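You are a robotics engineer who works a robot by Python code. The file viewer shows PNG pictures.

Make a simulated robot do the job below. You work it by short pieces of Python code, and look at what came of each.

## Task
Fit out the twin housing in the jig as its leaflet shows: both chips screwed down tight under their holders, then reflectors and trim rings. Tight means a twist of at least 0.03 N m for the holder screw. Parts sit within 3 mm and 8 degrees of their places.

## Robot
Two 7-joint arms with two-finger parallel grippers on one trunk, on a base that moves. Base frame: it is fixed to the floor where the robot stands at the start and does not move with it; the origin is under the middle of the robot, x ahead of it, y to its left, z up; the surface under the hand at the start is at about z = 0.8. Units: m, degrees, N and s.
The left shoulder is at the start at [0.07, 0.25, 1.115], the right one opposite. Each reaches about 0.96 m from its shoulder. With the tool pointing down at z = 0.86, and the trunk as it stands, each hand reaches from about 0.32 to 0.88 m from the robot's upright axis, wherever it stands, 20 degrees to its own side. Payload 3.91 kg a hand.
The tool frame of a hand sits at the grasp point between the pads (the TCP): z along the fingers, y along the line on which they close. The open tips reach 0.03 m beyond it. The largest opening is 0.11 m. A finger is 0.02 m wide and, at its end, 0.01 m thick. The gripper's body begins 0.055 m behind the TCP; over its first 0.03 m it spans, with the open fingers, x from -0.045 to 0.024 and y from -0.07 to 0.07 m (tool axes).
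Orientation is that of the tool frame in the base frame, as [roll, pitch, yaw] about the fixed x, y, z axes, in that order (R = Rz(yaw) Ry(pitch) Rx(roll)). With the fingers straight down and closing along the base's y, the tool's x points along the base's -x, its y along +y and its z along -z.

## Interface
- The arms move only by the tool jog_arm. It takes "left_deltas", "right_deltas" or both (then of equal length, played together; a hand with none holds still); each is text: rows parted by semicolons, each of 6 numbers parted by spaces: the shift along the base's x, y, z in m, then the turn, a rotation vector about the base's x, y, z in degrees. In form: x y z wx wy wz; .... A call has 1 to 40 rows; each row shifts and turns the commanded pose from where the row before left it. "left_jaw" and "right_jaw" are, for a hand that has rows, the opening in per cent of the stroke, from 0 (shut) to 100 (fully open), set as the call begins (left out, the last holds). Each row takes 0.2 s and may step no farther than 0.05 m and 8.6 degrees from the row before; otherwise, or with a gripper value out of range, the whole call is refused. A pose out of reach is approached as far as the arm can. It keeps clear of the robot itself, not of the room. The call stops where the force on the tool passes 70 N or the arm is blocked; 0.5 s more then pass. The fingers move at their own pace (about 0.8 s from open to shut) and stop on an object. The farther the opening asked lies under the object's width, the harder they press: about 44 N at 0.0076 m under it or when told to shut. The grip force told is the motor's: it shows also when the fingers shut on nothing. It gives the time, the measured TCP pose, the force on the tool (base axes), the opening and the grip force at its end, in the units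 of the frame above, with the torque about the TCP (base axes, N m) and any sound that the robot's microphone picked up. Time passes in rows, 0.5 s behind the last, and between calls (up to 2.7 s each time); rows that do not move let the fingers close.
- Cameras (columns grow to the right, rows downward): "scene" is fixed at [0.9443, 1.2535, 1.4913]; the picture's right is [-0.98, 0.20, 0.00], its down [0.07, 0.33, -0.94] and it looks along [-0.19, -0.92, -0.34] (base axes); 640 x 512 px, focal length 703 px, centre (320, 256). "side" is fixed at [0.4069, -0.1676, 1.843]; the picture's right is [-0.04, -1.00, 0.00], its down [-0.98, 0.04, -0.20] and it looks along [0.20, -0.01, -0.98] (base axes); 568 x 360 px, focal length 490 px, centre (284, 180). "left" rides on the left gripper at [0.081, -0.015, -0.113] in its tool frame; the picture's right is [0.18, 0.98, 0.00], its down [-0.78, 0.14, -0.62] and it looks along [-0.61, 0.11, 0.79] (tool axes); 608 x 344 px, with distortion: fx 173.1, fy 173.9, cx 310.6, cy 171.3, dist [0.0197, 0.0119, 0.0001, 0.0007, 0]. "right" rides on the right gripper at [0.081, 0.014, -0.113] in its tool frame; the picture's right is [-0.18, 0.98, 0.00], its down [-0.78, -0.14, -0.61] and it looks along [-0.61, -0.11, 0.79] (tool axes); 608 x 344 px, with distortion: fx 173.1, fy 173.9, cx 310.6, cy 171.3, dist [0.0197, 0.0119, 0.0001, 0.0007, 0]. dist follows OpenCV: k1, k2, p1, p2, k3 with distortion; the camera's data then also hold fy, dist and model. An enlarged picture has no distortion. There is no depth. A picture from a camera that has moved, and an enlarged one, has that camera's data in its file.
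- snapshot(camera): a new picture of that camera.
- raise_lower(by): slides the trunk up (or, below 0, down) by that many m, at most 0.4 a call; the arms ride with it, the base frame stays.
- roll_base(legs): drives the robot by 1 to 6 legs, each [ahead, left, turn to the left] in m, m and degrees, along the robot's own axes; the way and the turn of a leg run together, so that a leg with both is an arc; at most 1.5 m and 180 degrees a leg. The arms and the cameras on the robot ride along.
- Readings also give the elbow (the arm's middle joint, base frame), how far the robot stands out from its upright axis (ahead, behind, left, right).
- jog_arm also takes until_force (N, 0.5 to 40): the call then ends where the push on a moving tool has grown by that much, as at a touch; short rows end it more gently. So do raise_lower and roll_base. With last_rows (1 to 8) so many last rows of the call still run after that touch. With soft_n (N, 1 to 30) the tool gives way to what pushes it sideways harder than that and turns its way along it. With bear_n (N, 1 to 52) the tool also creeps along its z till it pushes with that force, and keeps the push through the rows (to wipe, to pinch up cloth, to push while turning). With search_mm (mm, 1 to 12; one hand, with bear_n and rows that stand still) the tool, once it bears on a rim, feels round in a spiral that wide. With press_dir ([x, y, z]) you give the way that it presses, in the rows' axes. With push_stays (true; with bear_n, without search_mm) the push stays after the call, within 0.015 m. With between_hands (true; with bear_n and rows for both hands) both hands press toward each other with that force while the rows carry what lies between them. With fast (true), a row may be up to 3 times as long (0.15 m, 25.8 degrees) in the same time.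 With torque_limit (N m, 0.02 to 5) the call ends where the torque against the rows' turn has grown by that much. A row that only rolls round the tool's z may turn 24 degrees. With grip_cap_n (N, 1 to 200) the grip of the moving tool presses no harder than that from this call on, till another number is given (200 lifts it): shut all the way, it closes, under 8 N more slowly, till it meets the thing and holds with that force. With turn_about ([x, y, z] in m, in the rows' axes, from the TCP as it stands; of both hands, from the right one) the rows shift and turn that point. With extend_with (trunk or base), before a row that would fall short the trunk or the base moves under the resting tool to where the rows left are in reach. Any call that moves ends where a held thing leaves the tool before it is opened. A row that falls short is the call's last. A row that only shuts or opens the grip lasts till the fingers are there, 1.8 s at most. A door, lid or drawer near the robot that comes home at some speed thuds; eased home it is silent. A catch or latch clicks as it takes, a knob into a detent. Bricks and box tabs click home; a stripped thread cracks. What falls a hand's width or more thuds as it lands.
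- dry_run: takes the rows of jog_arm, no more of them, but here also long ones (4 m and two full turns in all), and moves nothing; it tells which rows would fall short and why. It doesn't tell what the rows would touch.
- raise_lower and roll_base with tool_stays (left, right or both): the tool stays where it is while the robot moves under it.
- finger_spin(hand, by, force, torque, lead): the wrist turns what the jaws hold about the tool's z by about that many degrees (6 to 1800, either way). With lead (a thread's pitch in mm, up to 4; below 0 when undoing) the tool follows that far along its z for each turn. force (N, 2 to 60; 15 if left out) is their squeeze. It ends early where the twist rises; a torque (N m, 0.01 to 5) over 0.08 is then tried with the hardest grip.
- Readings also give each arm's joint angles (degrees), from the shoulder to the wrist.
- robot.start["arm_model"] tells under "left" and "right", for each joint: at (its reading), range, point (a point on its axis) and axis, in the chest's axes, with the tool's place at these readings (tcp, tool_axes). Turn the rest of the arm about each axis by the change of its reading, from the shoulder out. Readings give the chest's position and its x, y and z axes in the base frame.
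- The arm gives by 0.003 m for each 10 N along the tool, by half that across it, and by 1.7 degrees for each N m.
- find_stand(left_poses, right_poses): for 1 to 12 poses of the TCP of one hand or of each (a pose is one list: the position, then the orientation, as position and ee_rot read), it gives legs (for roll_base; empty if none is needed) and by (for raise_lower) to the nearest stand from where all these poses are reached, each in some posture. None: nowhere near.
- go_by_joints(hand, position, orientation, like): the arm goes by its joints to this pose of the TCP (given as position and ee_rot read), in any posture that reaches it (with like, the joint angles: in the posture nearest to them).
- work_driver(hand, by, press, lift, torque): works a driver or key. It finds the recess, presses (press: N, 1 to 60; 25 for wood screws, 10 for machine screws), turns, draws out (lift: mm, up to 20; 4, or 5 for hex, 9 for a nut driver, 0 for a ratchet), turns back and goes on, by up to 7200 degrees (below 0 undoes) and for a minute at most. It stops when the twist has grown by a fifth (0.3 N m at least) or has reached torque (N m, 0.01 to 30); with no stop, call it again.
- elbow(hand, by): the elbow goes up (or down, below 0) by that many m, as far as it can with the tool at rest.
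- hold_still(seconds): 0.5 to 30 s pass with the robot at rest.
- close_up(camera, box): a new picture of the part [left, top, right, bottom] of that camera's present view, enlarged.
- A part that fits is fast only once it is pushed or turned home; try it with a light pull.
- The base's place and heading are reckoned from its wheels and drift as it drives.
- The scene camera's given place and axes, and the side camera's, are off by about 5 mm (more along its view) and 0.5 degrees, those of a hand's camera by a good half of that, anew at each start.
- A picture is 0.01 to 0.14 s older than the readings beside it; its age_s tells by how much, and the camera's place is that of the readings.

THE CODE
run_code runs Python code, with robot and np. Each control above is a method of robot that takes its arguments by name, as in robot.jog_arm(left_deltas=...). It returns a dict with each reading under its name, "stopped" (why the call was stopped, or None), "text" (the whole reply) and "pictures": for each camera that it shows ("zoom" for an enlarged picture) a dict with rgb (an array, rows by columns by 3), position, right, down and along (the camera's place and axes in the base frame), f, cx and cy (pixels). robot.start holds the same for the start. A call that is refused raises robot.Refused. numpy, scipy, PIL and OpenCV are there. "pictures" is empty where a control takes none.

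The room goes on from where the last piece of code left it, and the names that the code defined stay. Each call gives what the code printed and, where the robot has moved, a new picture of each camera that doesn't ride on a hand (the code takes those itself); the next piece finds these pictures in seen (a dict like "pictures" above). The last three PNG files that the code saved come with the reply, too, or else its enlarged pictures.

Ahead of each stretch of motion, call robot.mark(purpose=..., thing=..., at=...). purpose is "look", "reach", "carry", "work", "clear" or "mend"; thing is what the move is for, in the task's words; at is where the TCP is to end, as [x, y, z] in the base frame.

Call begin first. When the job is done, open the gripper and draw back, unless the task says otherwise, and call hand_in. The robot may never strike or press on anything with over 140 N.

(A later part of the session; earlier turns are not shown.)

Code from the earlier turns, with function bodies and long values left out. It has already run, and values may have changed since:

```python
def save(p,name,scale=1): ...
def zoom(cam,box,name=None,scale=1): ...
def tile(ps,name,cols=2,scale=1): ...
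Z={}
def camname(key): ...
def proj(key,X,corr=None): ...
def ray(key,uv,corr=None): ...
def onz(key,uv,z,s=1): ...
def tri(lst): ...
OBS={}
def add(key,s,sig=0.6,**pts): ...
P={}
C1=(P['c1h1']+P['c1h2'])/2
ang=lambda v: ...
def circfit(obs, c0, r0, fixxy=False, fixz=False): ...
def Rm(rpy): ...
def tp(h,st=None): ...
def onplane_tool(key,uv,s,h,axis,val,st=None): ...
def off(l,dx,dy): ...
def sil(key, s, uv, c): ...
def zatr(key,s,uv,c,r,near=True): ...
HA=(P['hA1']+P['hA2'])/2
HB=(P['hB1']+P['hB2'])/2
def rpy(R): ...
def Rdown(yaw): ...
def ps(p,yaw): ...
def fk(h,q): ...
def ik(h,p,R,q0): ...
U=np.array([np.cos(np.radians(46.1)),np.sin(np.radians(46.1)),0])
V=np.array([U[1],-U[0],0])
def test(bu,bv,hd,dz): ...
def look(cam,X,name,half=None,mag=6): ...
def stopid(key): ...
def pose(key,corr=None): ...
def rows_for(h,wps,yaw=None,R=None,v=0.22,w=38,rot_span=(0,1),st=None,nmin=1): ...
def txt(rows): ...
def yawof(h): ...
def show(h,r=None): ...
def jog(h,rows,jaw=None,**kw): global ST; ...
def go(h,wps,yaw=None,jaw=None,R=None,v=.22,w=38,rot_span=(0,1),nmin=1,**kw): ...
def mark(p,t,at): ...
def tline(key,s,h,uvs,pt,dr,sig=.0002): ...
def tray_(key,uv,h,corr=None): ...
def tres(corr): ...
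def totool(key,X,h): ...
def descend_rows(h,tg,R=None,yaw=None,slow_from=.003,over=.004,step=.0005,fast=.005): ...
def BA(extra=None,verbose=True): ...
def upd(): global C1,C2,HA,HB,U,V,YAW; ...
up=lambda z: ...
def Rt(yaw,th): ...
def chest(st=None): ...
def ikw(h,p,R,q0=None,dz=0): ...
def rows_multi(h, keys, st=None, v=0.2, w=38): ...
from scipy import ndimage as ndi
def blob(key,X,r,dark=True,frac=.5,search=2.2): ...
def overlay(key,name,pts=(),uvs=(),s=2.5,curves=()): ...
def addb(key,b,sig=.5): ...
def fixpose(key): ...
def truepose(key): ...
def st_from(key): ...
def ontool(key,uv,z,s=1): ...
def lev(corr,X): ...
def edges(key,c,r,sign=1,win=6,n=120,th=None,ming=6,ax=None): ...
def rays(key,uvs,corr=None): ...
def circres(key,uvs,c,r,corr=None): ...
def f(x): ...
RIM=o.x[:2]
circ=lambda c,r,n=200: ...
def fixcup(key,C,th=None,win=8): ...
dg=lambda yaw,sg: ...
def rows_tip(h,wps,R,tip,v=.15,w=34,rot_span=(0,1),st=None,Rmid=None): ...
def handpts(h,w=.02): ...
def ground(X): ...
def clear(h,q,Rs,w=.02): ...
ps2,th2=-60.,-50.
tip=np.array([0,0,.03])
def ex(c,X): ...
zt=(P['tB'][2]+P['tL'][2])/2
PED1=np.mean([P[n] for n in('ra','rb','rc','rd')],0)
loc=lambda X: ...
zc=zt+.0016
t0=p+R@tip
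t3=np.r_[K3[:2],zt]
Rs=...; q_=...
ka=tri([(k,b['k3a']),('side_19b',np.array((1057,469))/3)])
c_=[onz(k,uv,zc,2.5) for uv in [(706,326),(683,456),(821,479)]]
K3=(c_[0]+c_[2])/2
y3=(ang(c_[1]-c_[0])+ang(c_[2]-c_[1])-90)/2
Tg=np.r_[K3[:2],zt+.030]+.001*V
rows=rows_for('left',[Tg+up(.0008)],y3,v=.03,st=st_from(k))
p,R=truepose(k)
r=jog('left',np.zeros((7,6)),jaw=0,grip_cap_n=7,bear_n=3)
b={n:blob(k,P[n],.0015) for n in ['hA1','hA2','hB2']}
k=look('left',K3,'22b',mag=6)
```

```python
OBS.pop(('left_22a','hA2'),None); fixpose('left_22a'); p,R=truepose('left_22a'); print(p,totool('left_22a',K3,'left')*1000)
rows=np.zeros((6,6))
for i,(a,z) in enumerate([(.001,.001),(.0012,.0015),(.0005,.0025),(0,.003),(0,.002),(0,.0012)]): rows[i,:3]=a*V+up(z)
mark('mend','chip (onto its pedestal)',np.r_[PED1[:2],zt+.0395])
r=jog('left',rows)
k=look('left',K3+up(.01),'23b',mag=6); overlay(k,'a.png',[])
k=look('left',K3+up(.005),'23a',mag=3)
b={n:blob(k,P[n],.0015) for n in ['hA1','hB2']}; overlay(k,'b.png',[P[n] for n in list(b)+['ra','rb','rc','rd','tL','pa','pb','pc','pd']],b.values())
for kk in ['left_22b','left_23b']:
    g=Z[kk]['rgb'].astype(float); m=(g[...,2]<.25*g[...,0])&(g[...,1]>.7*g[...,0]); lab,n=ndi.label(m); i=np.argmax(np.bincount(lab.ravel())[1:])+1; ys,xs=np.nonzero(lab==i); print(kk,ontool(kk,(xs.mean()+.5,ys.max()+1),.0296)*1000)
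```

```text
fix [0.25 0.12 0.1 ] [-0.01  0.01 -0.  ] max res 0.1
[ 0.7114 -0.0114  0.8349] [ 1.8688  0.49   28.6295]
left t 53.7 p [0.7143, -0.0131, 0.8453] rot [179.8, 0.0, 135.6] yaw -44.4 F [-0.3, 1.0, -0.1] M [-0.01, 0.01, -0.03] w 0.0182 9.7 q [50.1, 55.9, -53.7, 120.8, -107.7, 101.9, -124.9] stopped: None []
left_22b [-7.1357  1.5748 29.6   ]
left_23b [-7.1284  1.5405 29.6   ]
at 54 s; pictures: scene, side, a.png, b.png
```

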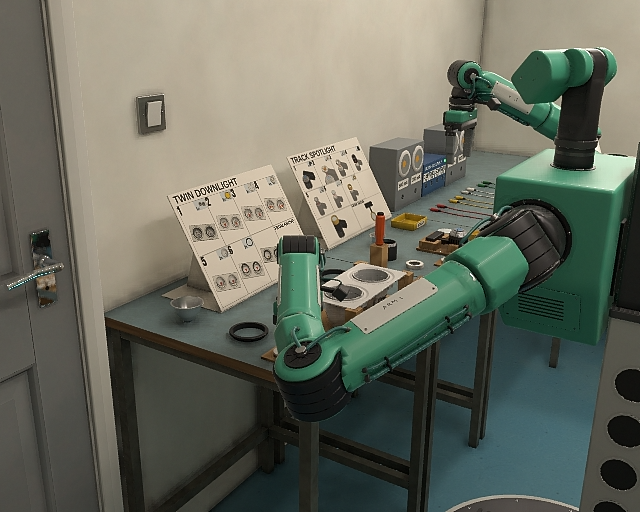

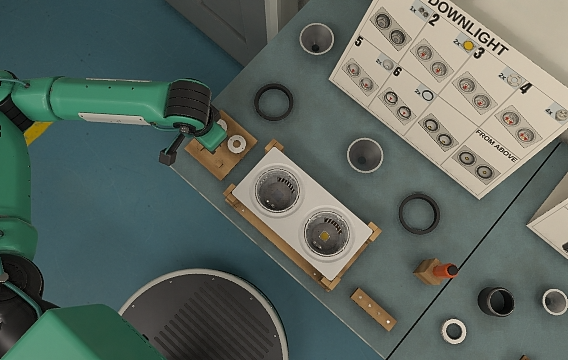

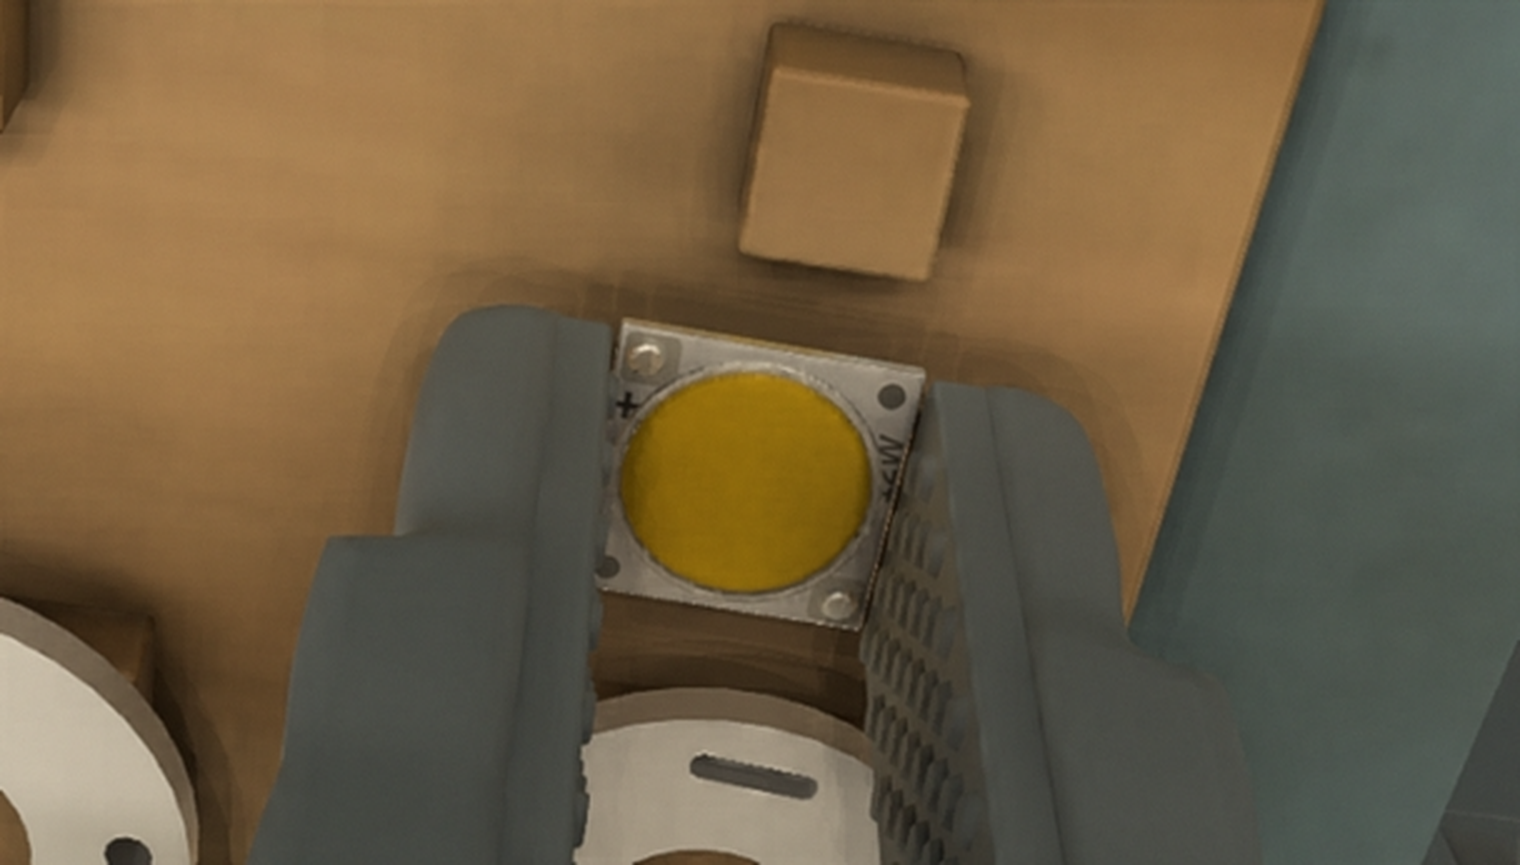

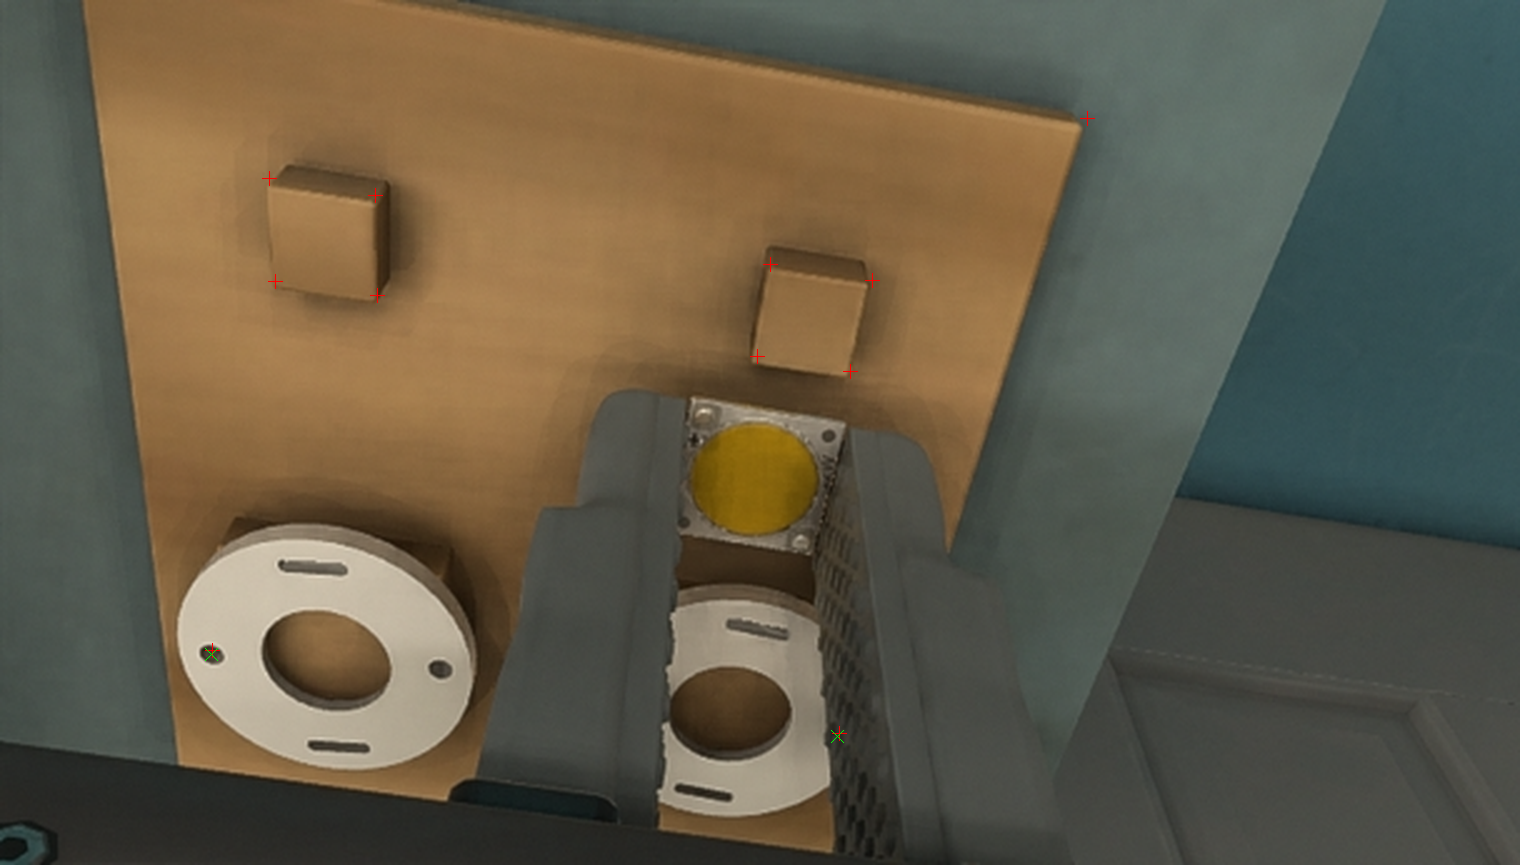

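```python
k='left_23a'; addb(k,{'hB2':b['hB2'],'hB1':blob(k,P['hB1'],.0015)}); add(k,2.5,sig=.9,tL=(1082,127),ra=(847,376),rb=(751,362),rc=(766,271),rd=(868,287),pc=(269,185),pd=(374,202),pa=(377,300),pb=(275,286)); fixpose(k)
p,R=truepose(k); ca,cb=ontool('left_23b',(607,567),.0296,2.5),ontool('left_23b',(891,397),.0296,2.5); held=(ca+cb)/2; print(p,held*1000,totool(k,PED1,'left')*1000)
Tg=PED1-R@np.r_[held[:2],.0312]+up(.0003); print(Tg-p)
d=Tg-p; rows=np.zeros((5,6))
for i,(a,z) in enumerate([(.1,.0012),(.3,.0003),(.35,0),(.2,-.0005),(.05,0)]): rows[i,:2]=d[:2]*a; rows[i,2]=z
rows[-1,2]=d[2]-rows[:-1,2].sum(); print(rows)
r=jog('left',rows)
k=look('left',K3+up(.005),'24a',mag=3)
b={n:blob(k,P[n],.0015) for n in ['hB1','hB2']}; overlay(k,'b.png',[P[n] for n in list(b)+['ra','rb','rc','rd','tL','pa','pb','pc','pd']],b.values())
```

```text
fix [ 0.36 -0.36 -0.77] [ 0.04  0.02 -0.02] max res 1.2
[ 0.7135 -0.0127  0.8454] [ 0.5822  0.0471 29.6   ] [20.5277  2.788  32.1919]
[-0.0124  0.0159 -0.0007]
[[-0.0012  0.0016  0.0012  0.      0.      0.    ]
 [-0.0037  0.0048  0.0003  0.      0.      0.    ]
 [-0.0043  0.0056  0.      0.      0.      0.    ]
 [-0.0025  0.0032 -0.0005  0.      0.      0.    ]
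 [-0.0006  0.0008 -0.0017  0.      0.      0.    ]]
left t 55.0 p [0.7005, 0.0046, 0.8449] rot [179.9, 0.0, 135.6] yaw -44.4 F [-0.1, 0.0, 0.3] M [-0.04, -0.01, -0.04] w 0.0182 9.5 q [48.7, 58.2, -53.4, 124.3, -107.2, 101.1, -123.3] stopped: None []
at 55 s; pictures: scene, side, b.png
```

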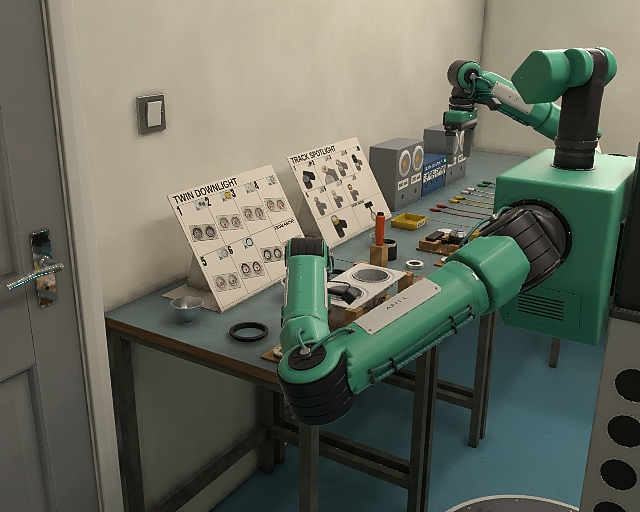

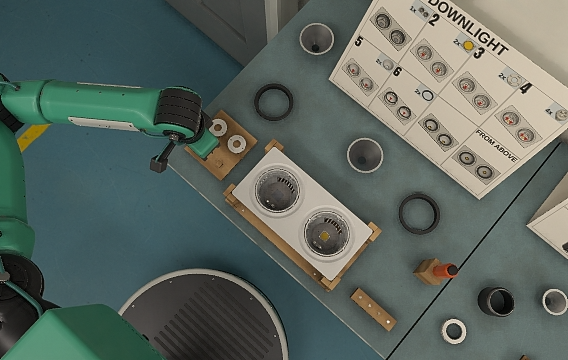

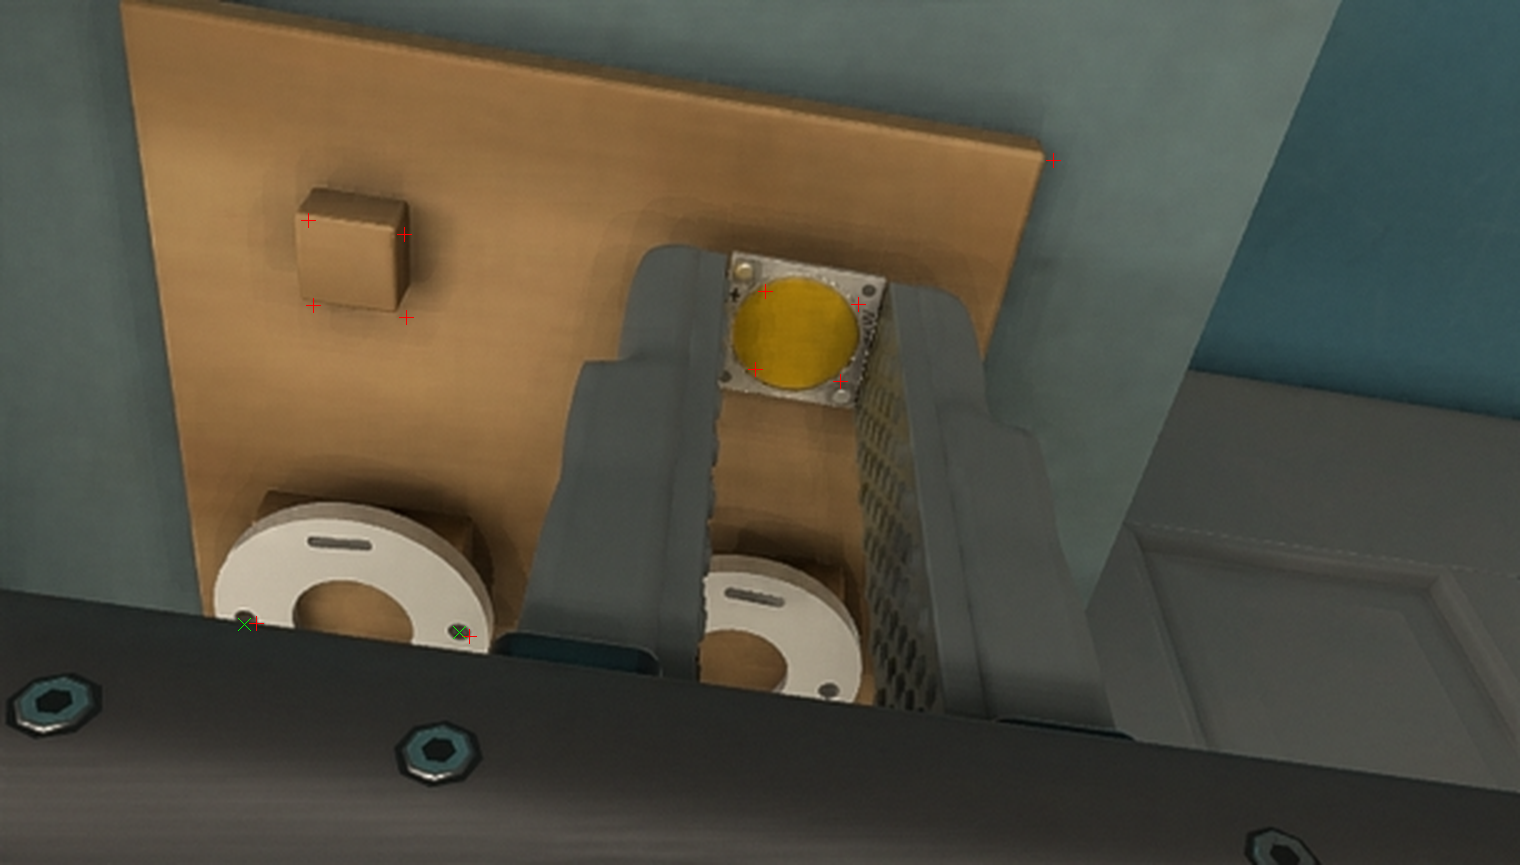

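```python
k='left_24a'; addb(k,{'hB1':b['hB1']}); add(k,2.5,sig=.9,tL=(1044,154),pc=(297,211),pd=(396,226),pa=(397,311),pb=(303,298),hA1=(829,691)); fixpose(k)
pt=totool(k,PED1,'left'); print(pt*1000); p,R=truepose(k)
assert np.linalg.norm((pt-held)[:2])<.0025 and pt[2]<.0335
dz=-(pt[2]-.0016-.0272); rows=np.zeros((3,6)); rows[1,2]=dz; print(dz)
r=jog('left',rows,jaw=.024)
r=jog('left',np.zeros((4,6)),jaw=0,grip_cap_n=12)
k=look('left',K3+up(.005),'25a',mag=3)
b={n:blob(k,P[n],.0015) for n in ['hB1']}; overlay(k,'b.png',[P[n] for n in list(b)+['ra','rb','rc','rd','tL','pa','pb','pc','pd']],b.values())
```

```text
fix [0.97 0.69 0.46] [-0.    0.07 -0.05] max res 0.9
[-0.3977  0.3737 32.0555]
-0.0032554945950220363
left t 56.0 p [0.7012, 0.0031, 0.8439] rot [179.8, 0.0, 135.6] yaw -44.4 F [-0.7, -1.4, 0.6] M [0.05, -0.01, -0.03] w 0.0241 0.0 q [48.5, 58.1, -53.6, 124.1, -107.5, 100.9, -123.4] stopped: None []
left t 57.4 p [0.7011, 0.0035, 0.8435] rot [179.8, -0.1, 135.6] yaw -44.4 F [-0.3, 0.0, -0.1] M [0.0, 0.01, 0.02] w 0.0183 10.8 q [48.5, 58.1, -53.6, 124.1, -107.5, 101.0, -123.4] stopped: None []
at 57 s; pictures: scene, side, b.png
```

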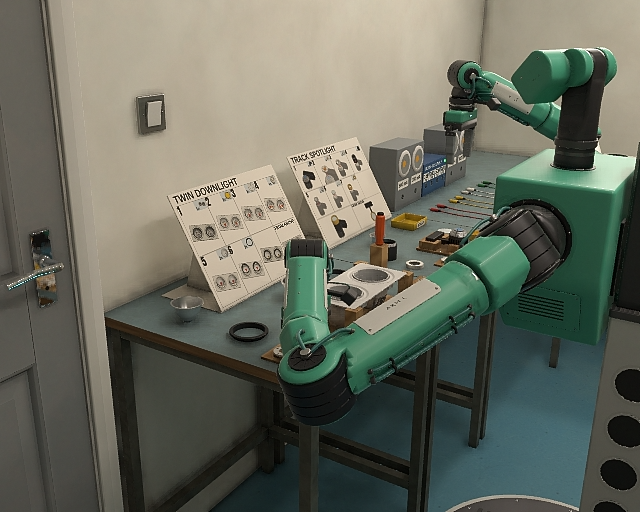

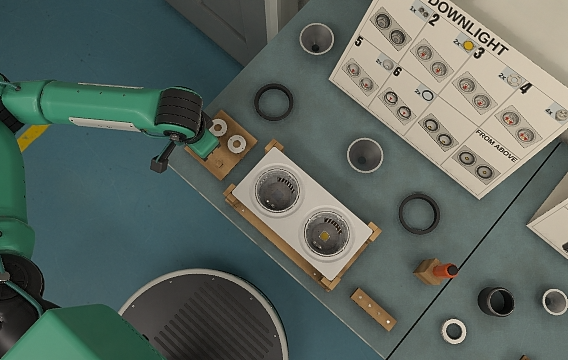

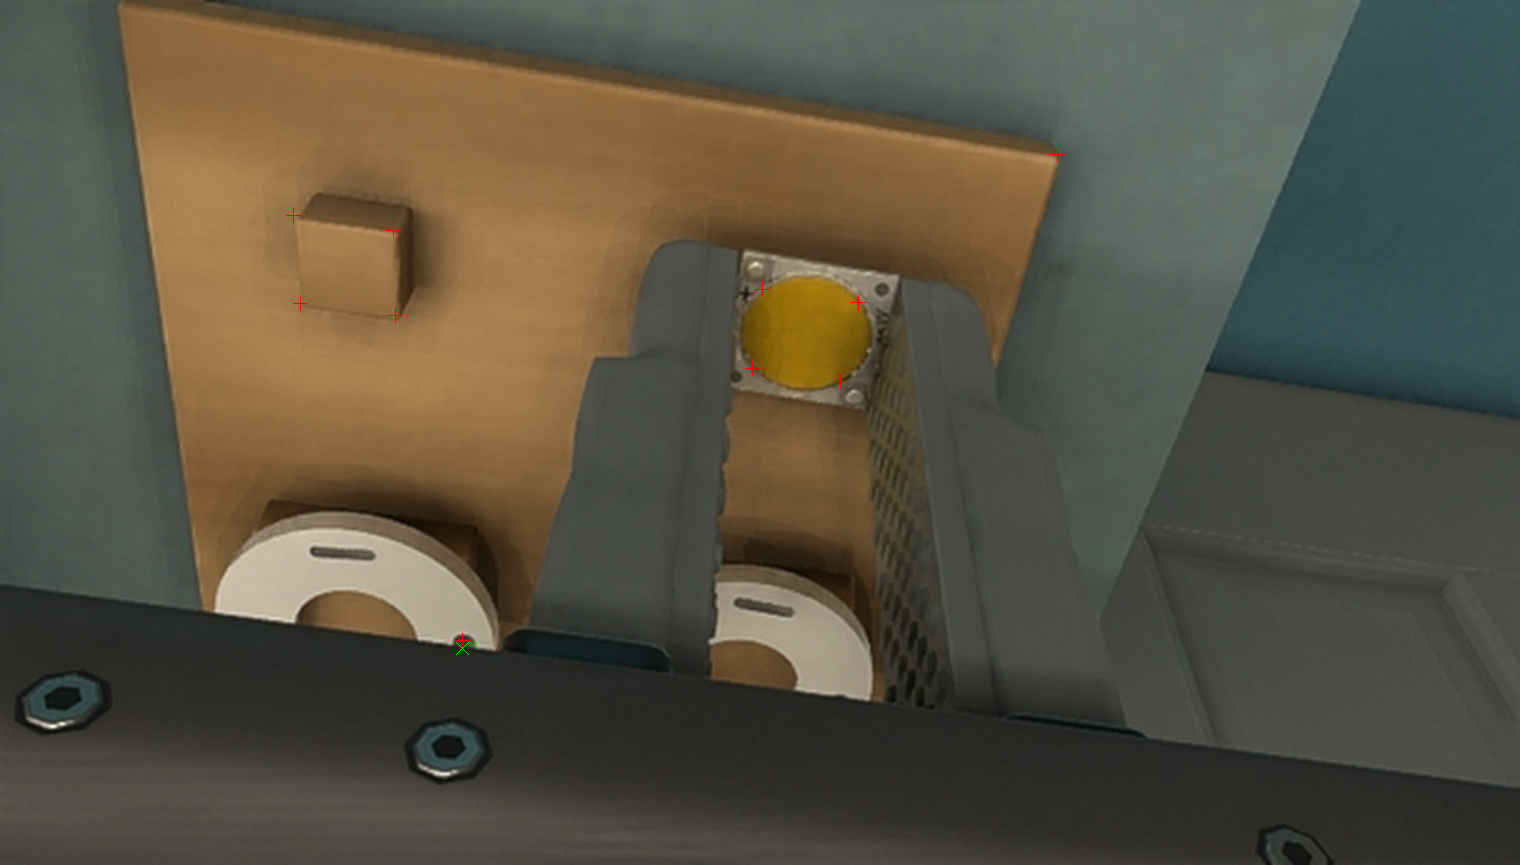

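```python
k='left_25a'; add(k,2.5,sig=.9,tL=(1058,159),pc=(297,217),pd=(399,231),pa=(400,319),pb=(303,305),hB1=(462,641)); fixpose(k)
pt=totool(k,PED1,'left'); print(pt*1000); p,R=truepose(k); zch=pt[2]-.0016
kk=look('left',PED1,'25b',mag=6); save(Z[kk],'a.png',2)
ca,cb=ontool(k,(736,376),zch,2.5),ontool(k,(882,289),zch,2.5); print((ca+cb)*500,np.linalg.norm(ca-cb))
rows,q_,Rs=rows_tip('left',[p+R@tip+up(.03),p+R@tip+up(.085)-.04*U,C1+up(.085)+.035*U,C1+up(.064)],Rdown(YAW),tip,v=.14,rot_span=(.12,.95),st=st_from(k))
print(len(rows),[c[0] for c in clear('left',q_,Rs)],robot.dry_run(left_deltas=txt(rows))['text'][:200])
q1,e=ikw('left',C1+up(.03),Rdown(YAW)); c,Rc=chest(); print(q1.round(),[ np.round([(c+Rc@x)@U,(c+Rc@x)@V,(c+Rc@x)[2]],3) for x in fk('left',q1)[2][3:6]])
```

```text
fix [-0.22 -0.15 -0.46] [ 0.01  0.01 -0.04] max res 1.2
[-0.2867  0.1849 29.1611]
[ 1.3322  0.1199 27.5611] 0.021634167701848114
20 [8, 14, 23, 34, 45, 59, 73, 86, 93, 96, 99, 102, 24, 25, 26, 26, 26, 22, 16, 10, 6] every row is in reach
[  55.   26.  -59.  114. -115.  113.  -16.] [array([0.613, 0.421, 0.909]), array([0.51 , 0.47 , 0.948]), array([0.288, 0.535, 1.046])]
at 57 s; pictures: scene, side, a.png
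```

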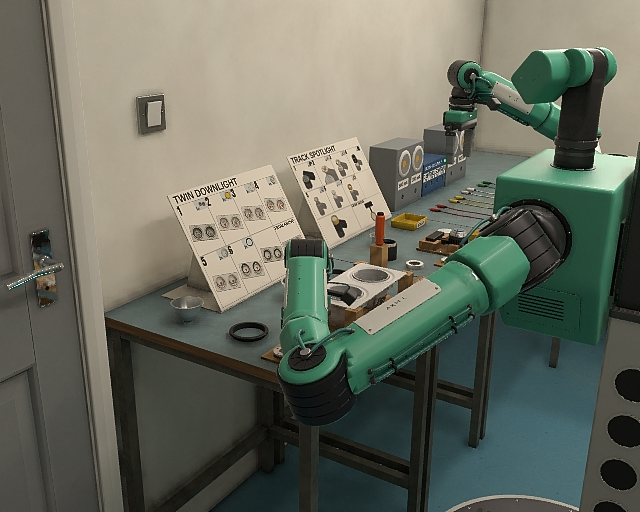

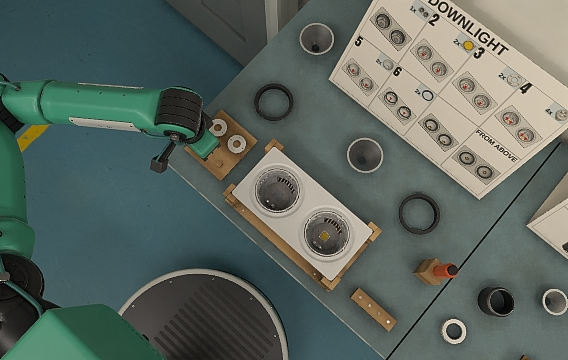

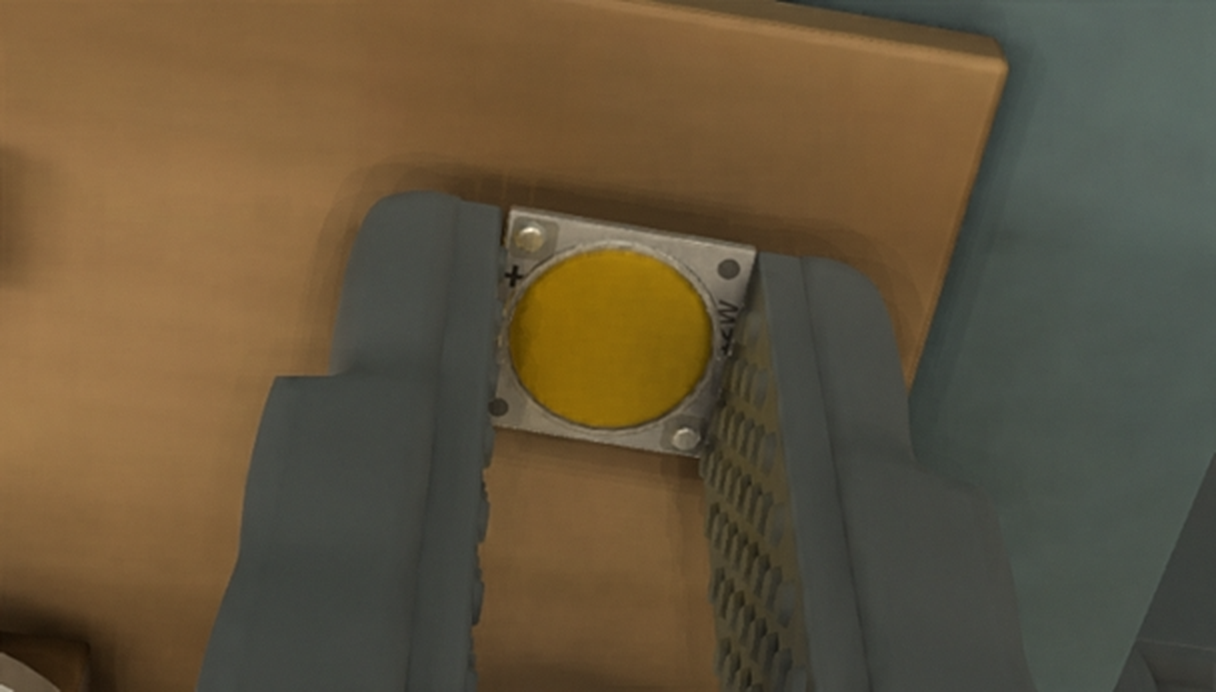

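```python
mark('carry','chip',C1+up(.031))
r=jog('left',rows); print(r['left_elbow'])
k=look('left',C1+up(.02),'26a',mag=4)
b={n:blob(k,P[n],.0011,search=4) for n in ['c1h1','c1h2']}; addb(k,b); fixpose(k); fixcup(k,C1)
overlay(k,'a.png',[P[n] for n in b],b.values(),curves=[circ(C1+up(RIM[0]),RIM[1])])
```

```text
left t 62.6 p [0.5867, -0.161, 0.9188] rot [-179.7, 0.1, -133.9] yaw 46.1 F [0.1, -0.6, 0.7] M [0.01, 0.02, 0.0] w 0.0183 10.7 q [80.2, 32.3, -79.0, 115.3, -95.6, 98.7, -8.6] stopped: None []
[0.7779, 0.1553, 1.0579]
fix [ 0.19 -1.49 -0.68] [0.09 0.01 0.01] max res 0.7
fixcup [ 0.41 -1.64 -1.02] [ 0.03 -0.02 -0.02] 50 0.16 C in tool [ 0.92  0.58 92.17] [-179.73    0.12 -133.69]
at 63 s; pictures: scene, side, a.png
```

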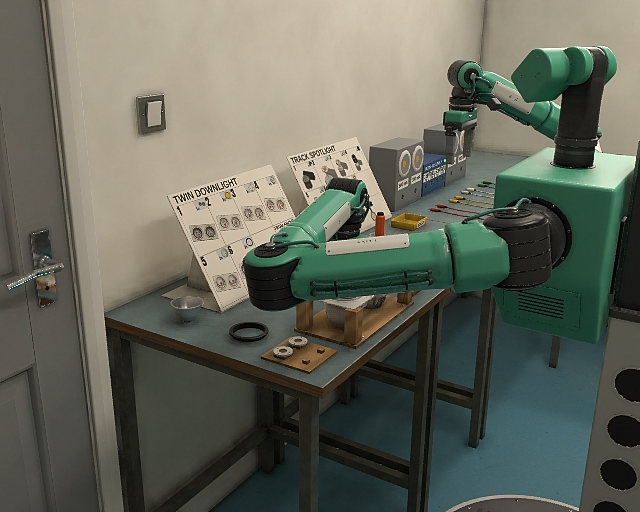

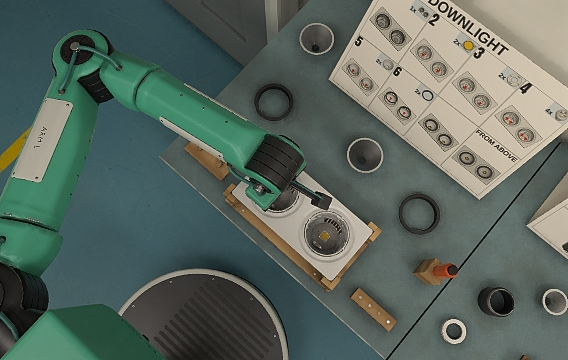

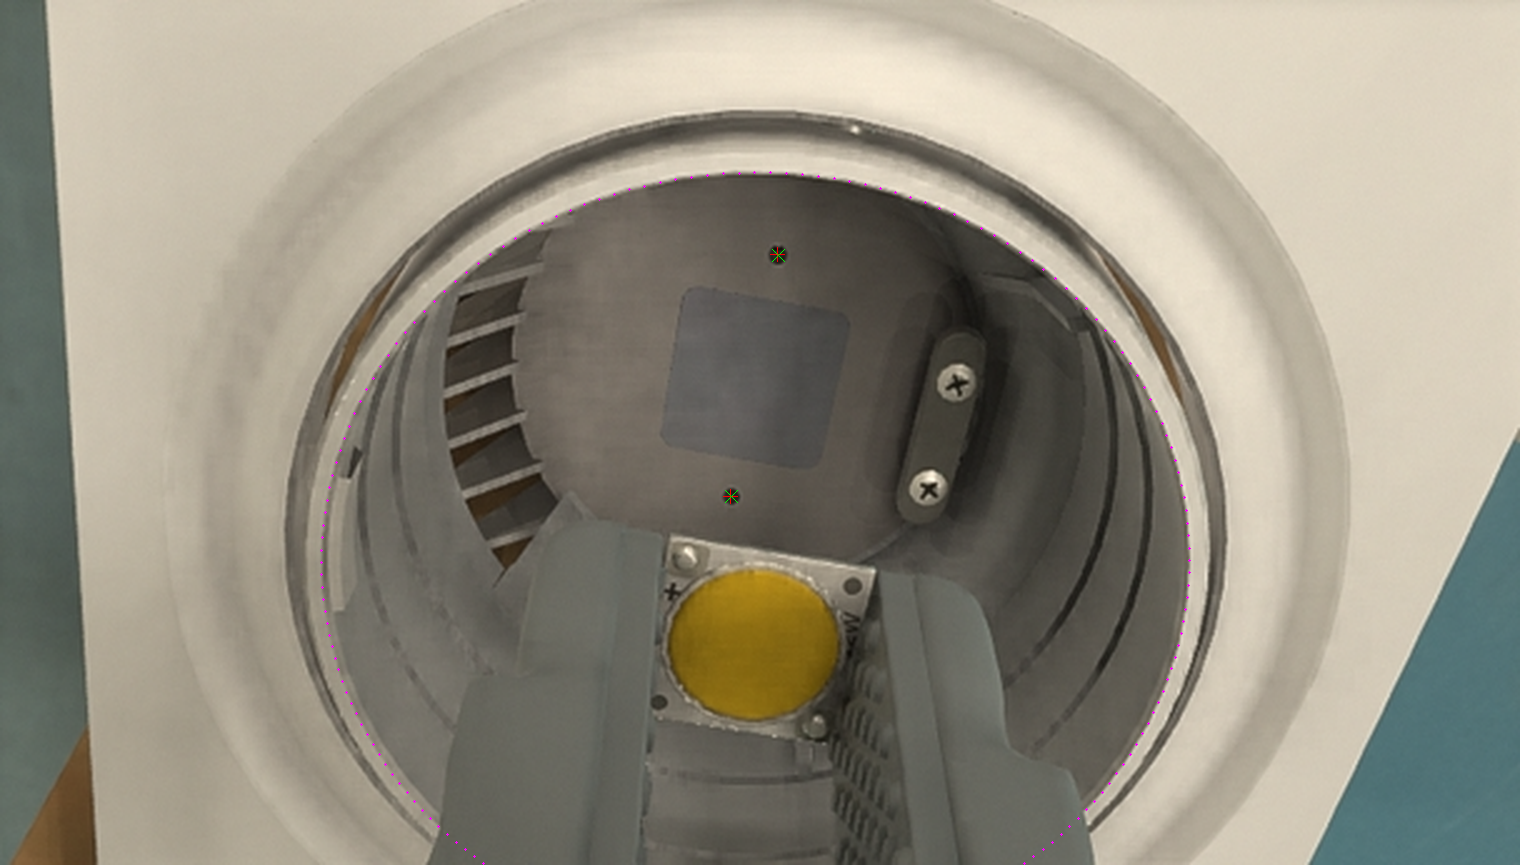

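```python
k='left_26a'; ca,cb=ontool(k,(659,702),zch,2.5),ontool(k,(852,586),zch,2.5); held=(ca+cb)/2; print(held*1000)
Tg=C1-Rdown(YAW)@np.r_[held[:2],0]+up(.0318)+.0004*V
rows=rows_for('left',[Tg+up(.03),Tg],YAW,v=.06,rot_span=(0,.5),st=st_from(k)); print(rows.sum(0),len(rows))
r=jog('left',rows)
k=look('left',C1+up(.02),'27a',mag=4); fixcup(k,C1,win=14); uv=blob(k,P['c1h1'],.0011); print(uv,proj(k,P['c1h1']))
overlay(k,'a.png',[P['c1h1']],[uv],curves=[circ(C1+up(RIM[0]),RIM[1])])
```

```text
[ 1.2074  0.1018 27.5611]
[ 0.0006  0.0001 -0.0604  0.0991  0.2749  0.1202] 7
left t 64.4 p [0.5873, -0.161, 0.8583] rot [179.9, 0.1, -133.6] yaw 46.4 F [-0.1, -0.3, 0.2] M [-0.01, 0.0, 0.01] w 0.0183 11.1 q [75.1, 32.5, -82.6, 114.1, -101.8, 94.5, -9.8] stopped: None []
fixcup [ 0.45 -0.54  1.24] [0.   0.02 0.01] 48 0.13 C in tool [ 1.1   0.77 32.18] [ 179.97    0.   -133.6 ]
[288.8775 183.5626] [288.322  183.7193]
at 64 s; pictures: scene, side, a.png
```

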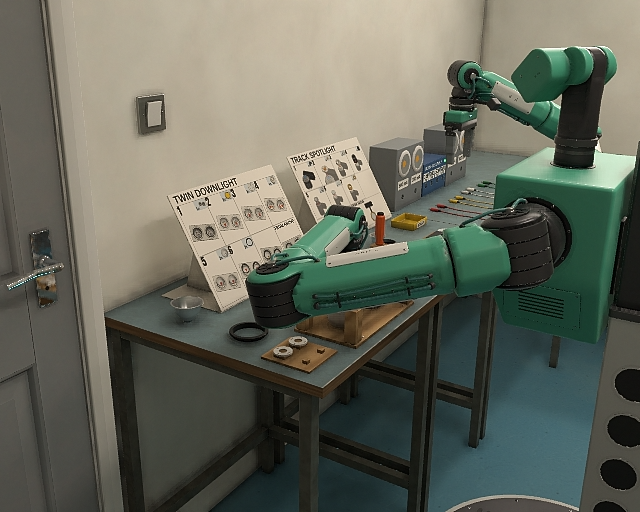

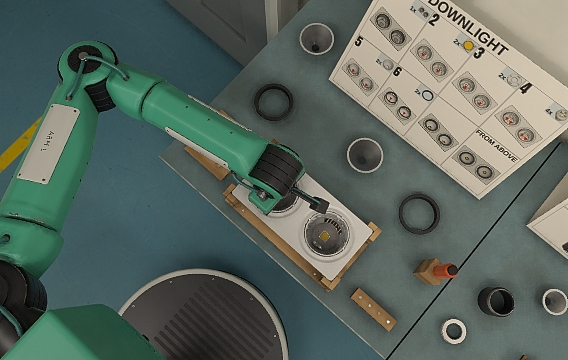

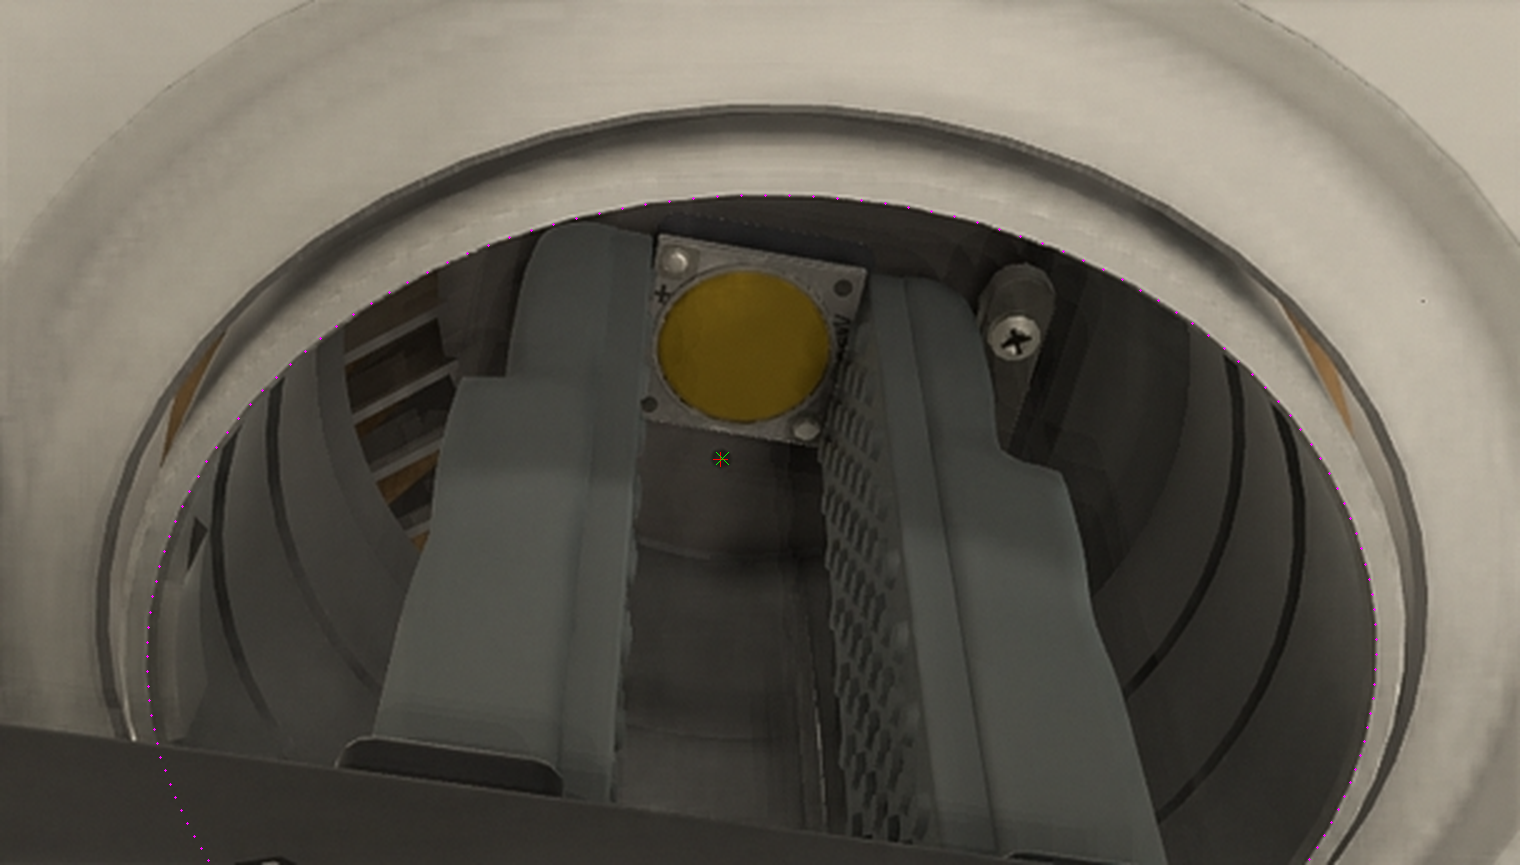

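```python
p,R=truepose('left_27a'); d=R@np.array([-.0001,.0007,.0010]); rows=np.zeros((2,6)); rows[0,:3]=d
r=jog('left',rows)
k=look('left',C1+up(.02),'28a',mag=4); fixcup(k,C1,win=14); e=totool(k,C1,'left')-held; print(e*1000)
if np.abs(e[:2]).max()<.00045:
    mark('clear','chip',C1+up(.11))
    r=jog('left',np.zeros((2,6)),jaw=.0217)
    k=look('left',C1+up(.02),'29a',mag=4); fixcup(k,C1,win=14)
overlay(k,'a.png',[P['c1h1'],C1+dg(YAW,1)+up(.0016),C1+dg(YAW,-1)+up(.0016)])
```

```text
left t 64.9 p [0.5871, -0.1605, 0.8583] rot [179.9, 0.1, -133.7] yaw 46.3 F [-0.7, 0.0, -0.4] M [0.01, 0.01, -0.01] w 0.0183 10.8 q [75.1, 32.6, -82.6, 114.4, -101.9, 94.4, -9.7] stopped: None []
fixcup [-0.1  -0.98  0.27] [ 0.01 -0.01 -0.01] 48 0.12 C in tool [ 1.55 -0.34 31.49] [ 179.92    0.08 -133.53]
[ 0.34   -0.44    3.9318]
left t 65.5 p [0.5875, -0.1608, 0.8585] rot [180.0, 0.0, -133.7] yaw 46.3 F [0.4, -0.2, 0.0] M [-0.02, -0.03, -0.05] w 0.0214 0.0 q [75.1, 32.6, -82.6, 114.3, -101.8, 94.5, -9.8] stopped: None []
fixcup [-0.04 -0.95  0.28] [ 0.01 -0.   -0.  ] 46 0.12 C in tool [ 1.68 -0.03 31.7 ] [ 179.85    0.14 -133.52]
at 66 s; pictures: scene, side, a.png
```

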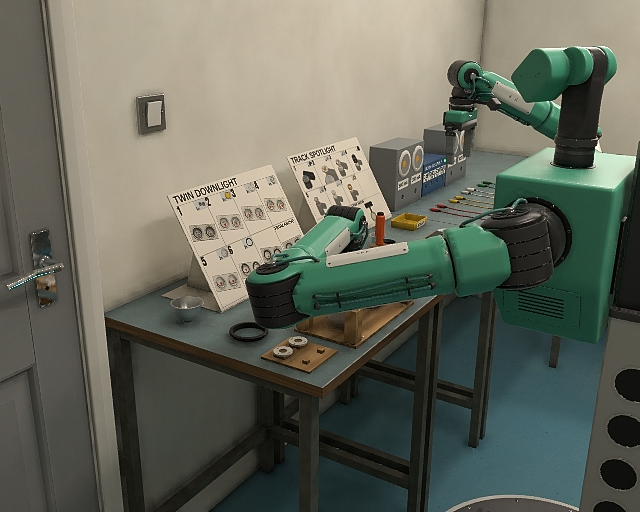

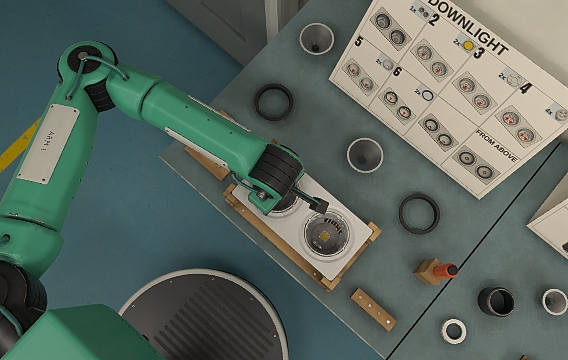

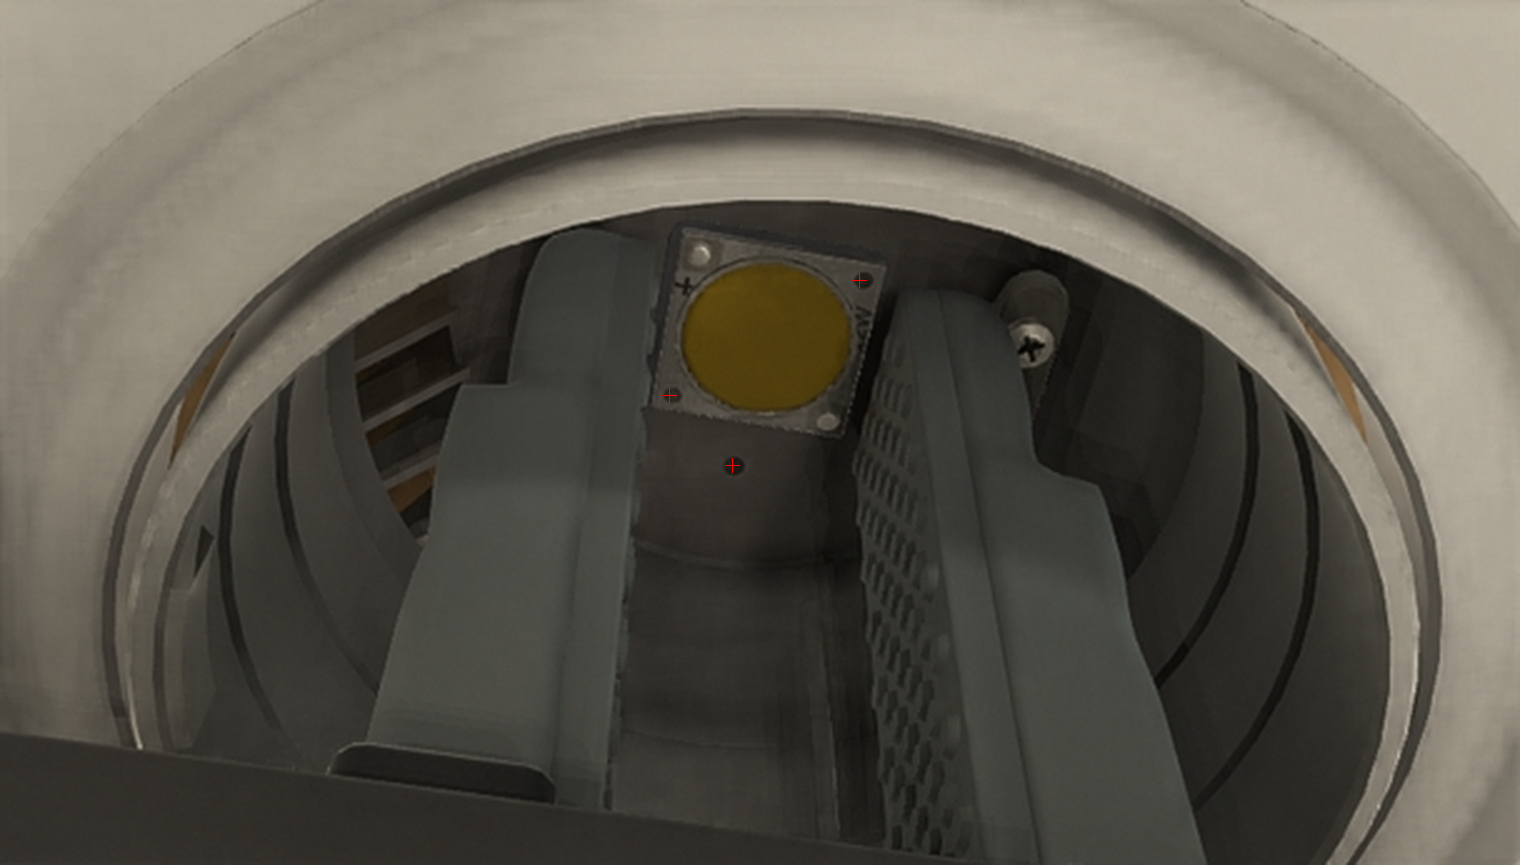

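```python
yB=ang(P['hB1']-P['hB2']); yA=ang(P['hA1']-P['hA2']); print(yA,yB,HA,HB)
st=st_from('left_29a'); p=st['left_position']
pre=np.zeros((2,6)); pre[:,2]=[.0015,.004]
st2=dict(st); st2['left_position']=p+up(.0055)
rows=np.r_[pre,rows_for('left',[p+up(.05),C1+up(.112)+.03*U,HB+up(.118)-.035*U,HB+up(.085),HB+up(.0282+.016)],yB,v=.2,rot_span=(.3,.92),st=st2)]
q_=p+np.cumsum(rows[:,:3],0); print(len(rows),[c[0] for c in clear('left',q_,[Rdown(48)]*len(q_))])
mark('reach','holder',HB+up(.0282))
r=jog('left',rows)
k=look('left',HB+up(.005),'30a',mag=3)
b={n:blob(k,P[n],.0015,search=3) for n in ['hA1','hA2','hB1','hB2']}; overlay(k,'a.png',[P[n] for n in list(b)+['ra','rb','rc','rd','tR','tB','pa','pb','pc','pd']],b.values())
k=look('side',C1,'30',mag=6); overlay(k,'b.png',[P['c1h1'],P['c1h2'],C1+dg(YAW,1)+up(.0016),C1+dg(YAW,-1)+up(.0016)],s=2)
```

```text
41.419377397368656 51.303677037838426 [ 0.7421 -0.0354  0.8171] [ 0.7035 -0.0759  0.8171]
11 [-55, -51, -33, -9, 20, 23, 22, 83, 56, 32, 14]
left t 68.2 p [0.7037, -0.0761, 0.8609] rot [-179.9, 0.1, -128.7] yaw 51.3 F [0.6, 0.4, 0.5] M [0.02, -0.01, -0.01] w 0.0214 0.1 q [73.5, 51.1, -79.3, 114.9, -100.5, 92.1, -22.6] stopped: None []
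at 68 s; pictures: scene, side, a.png, b.png
```

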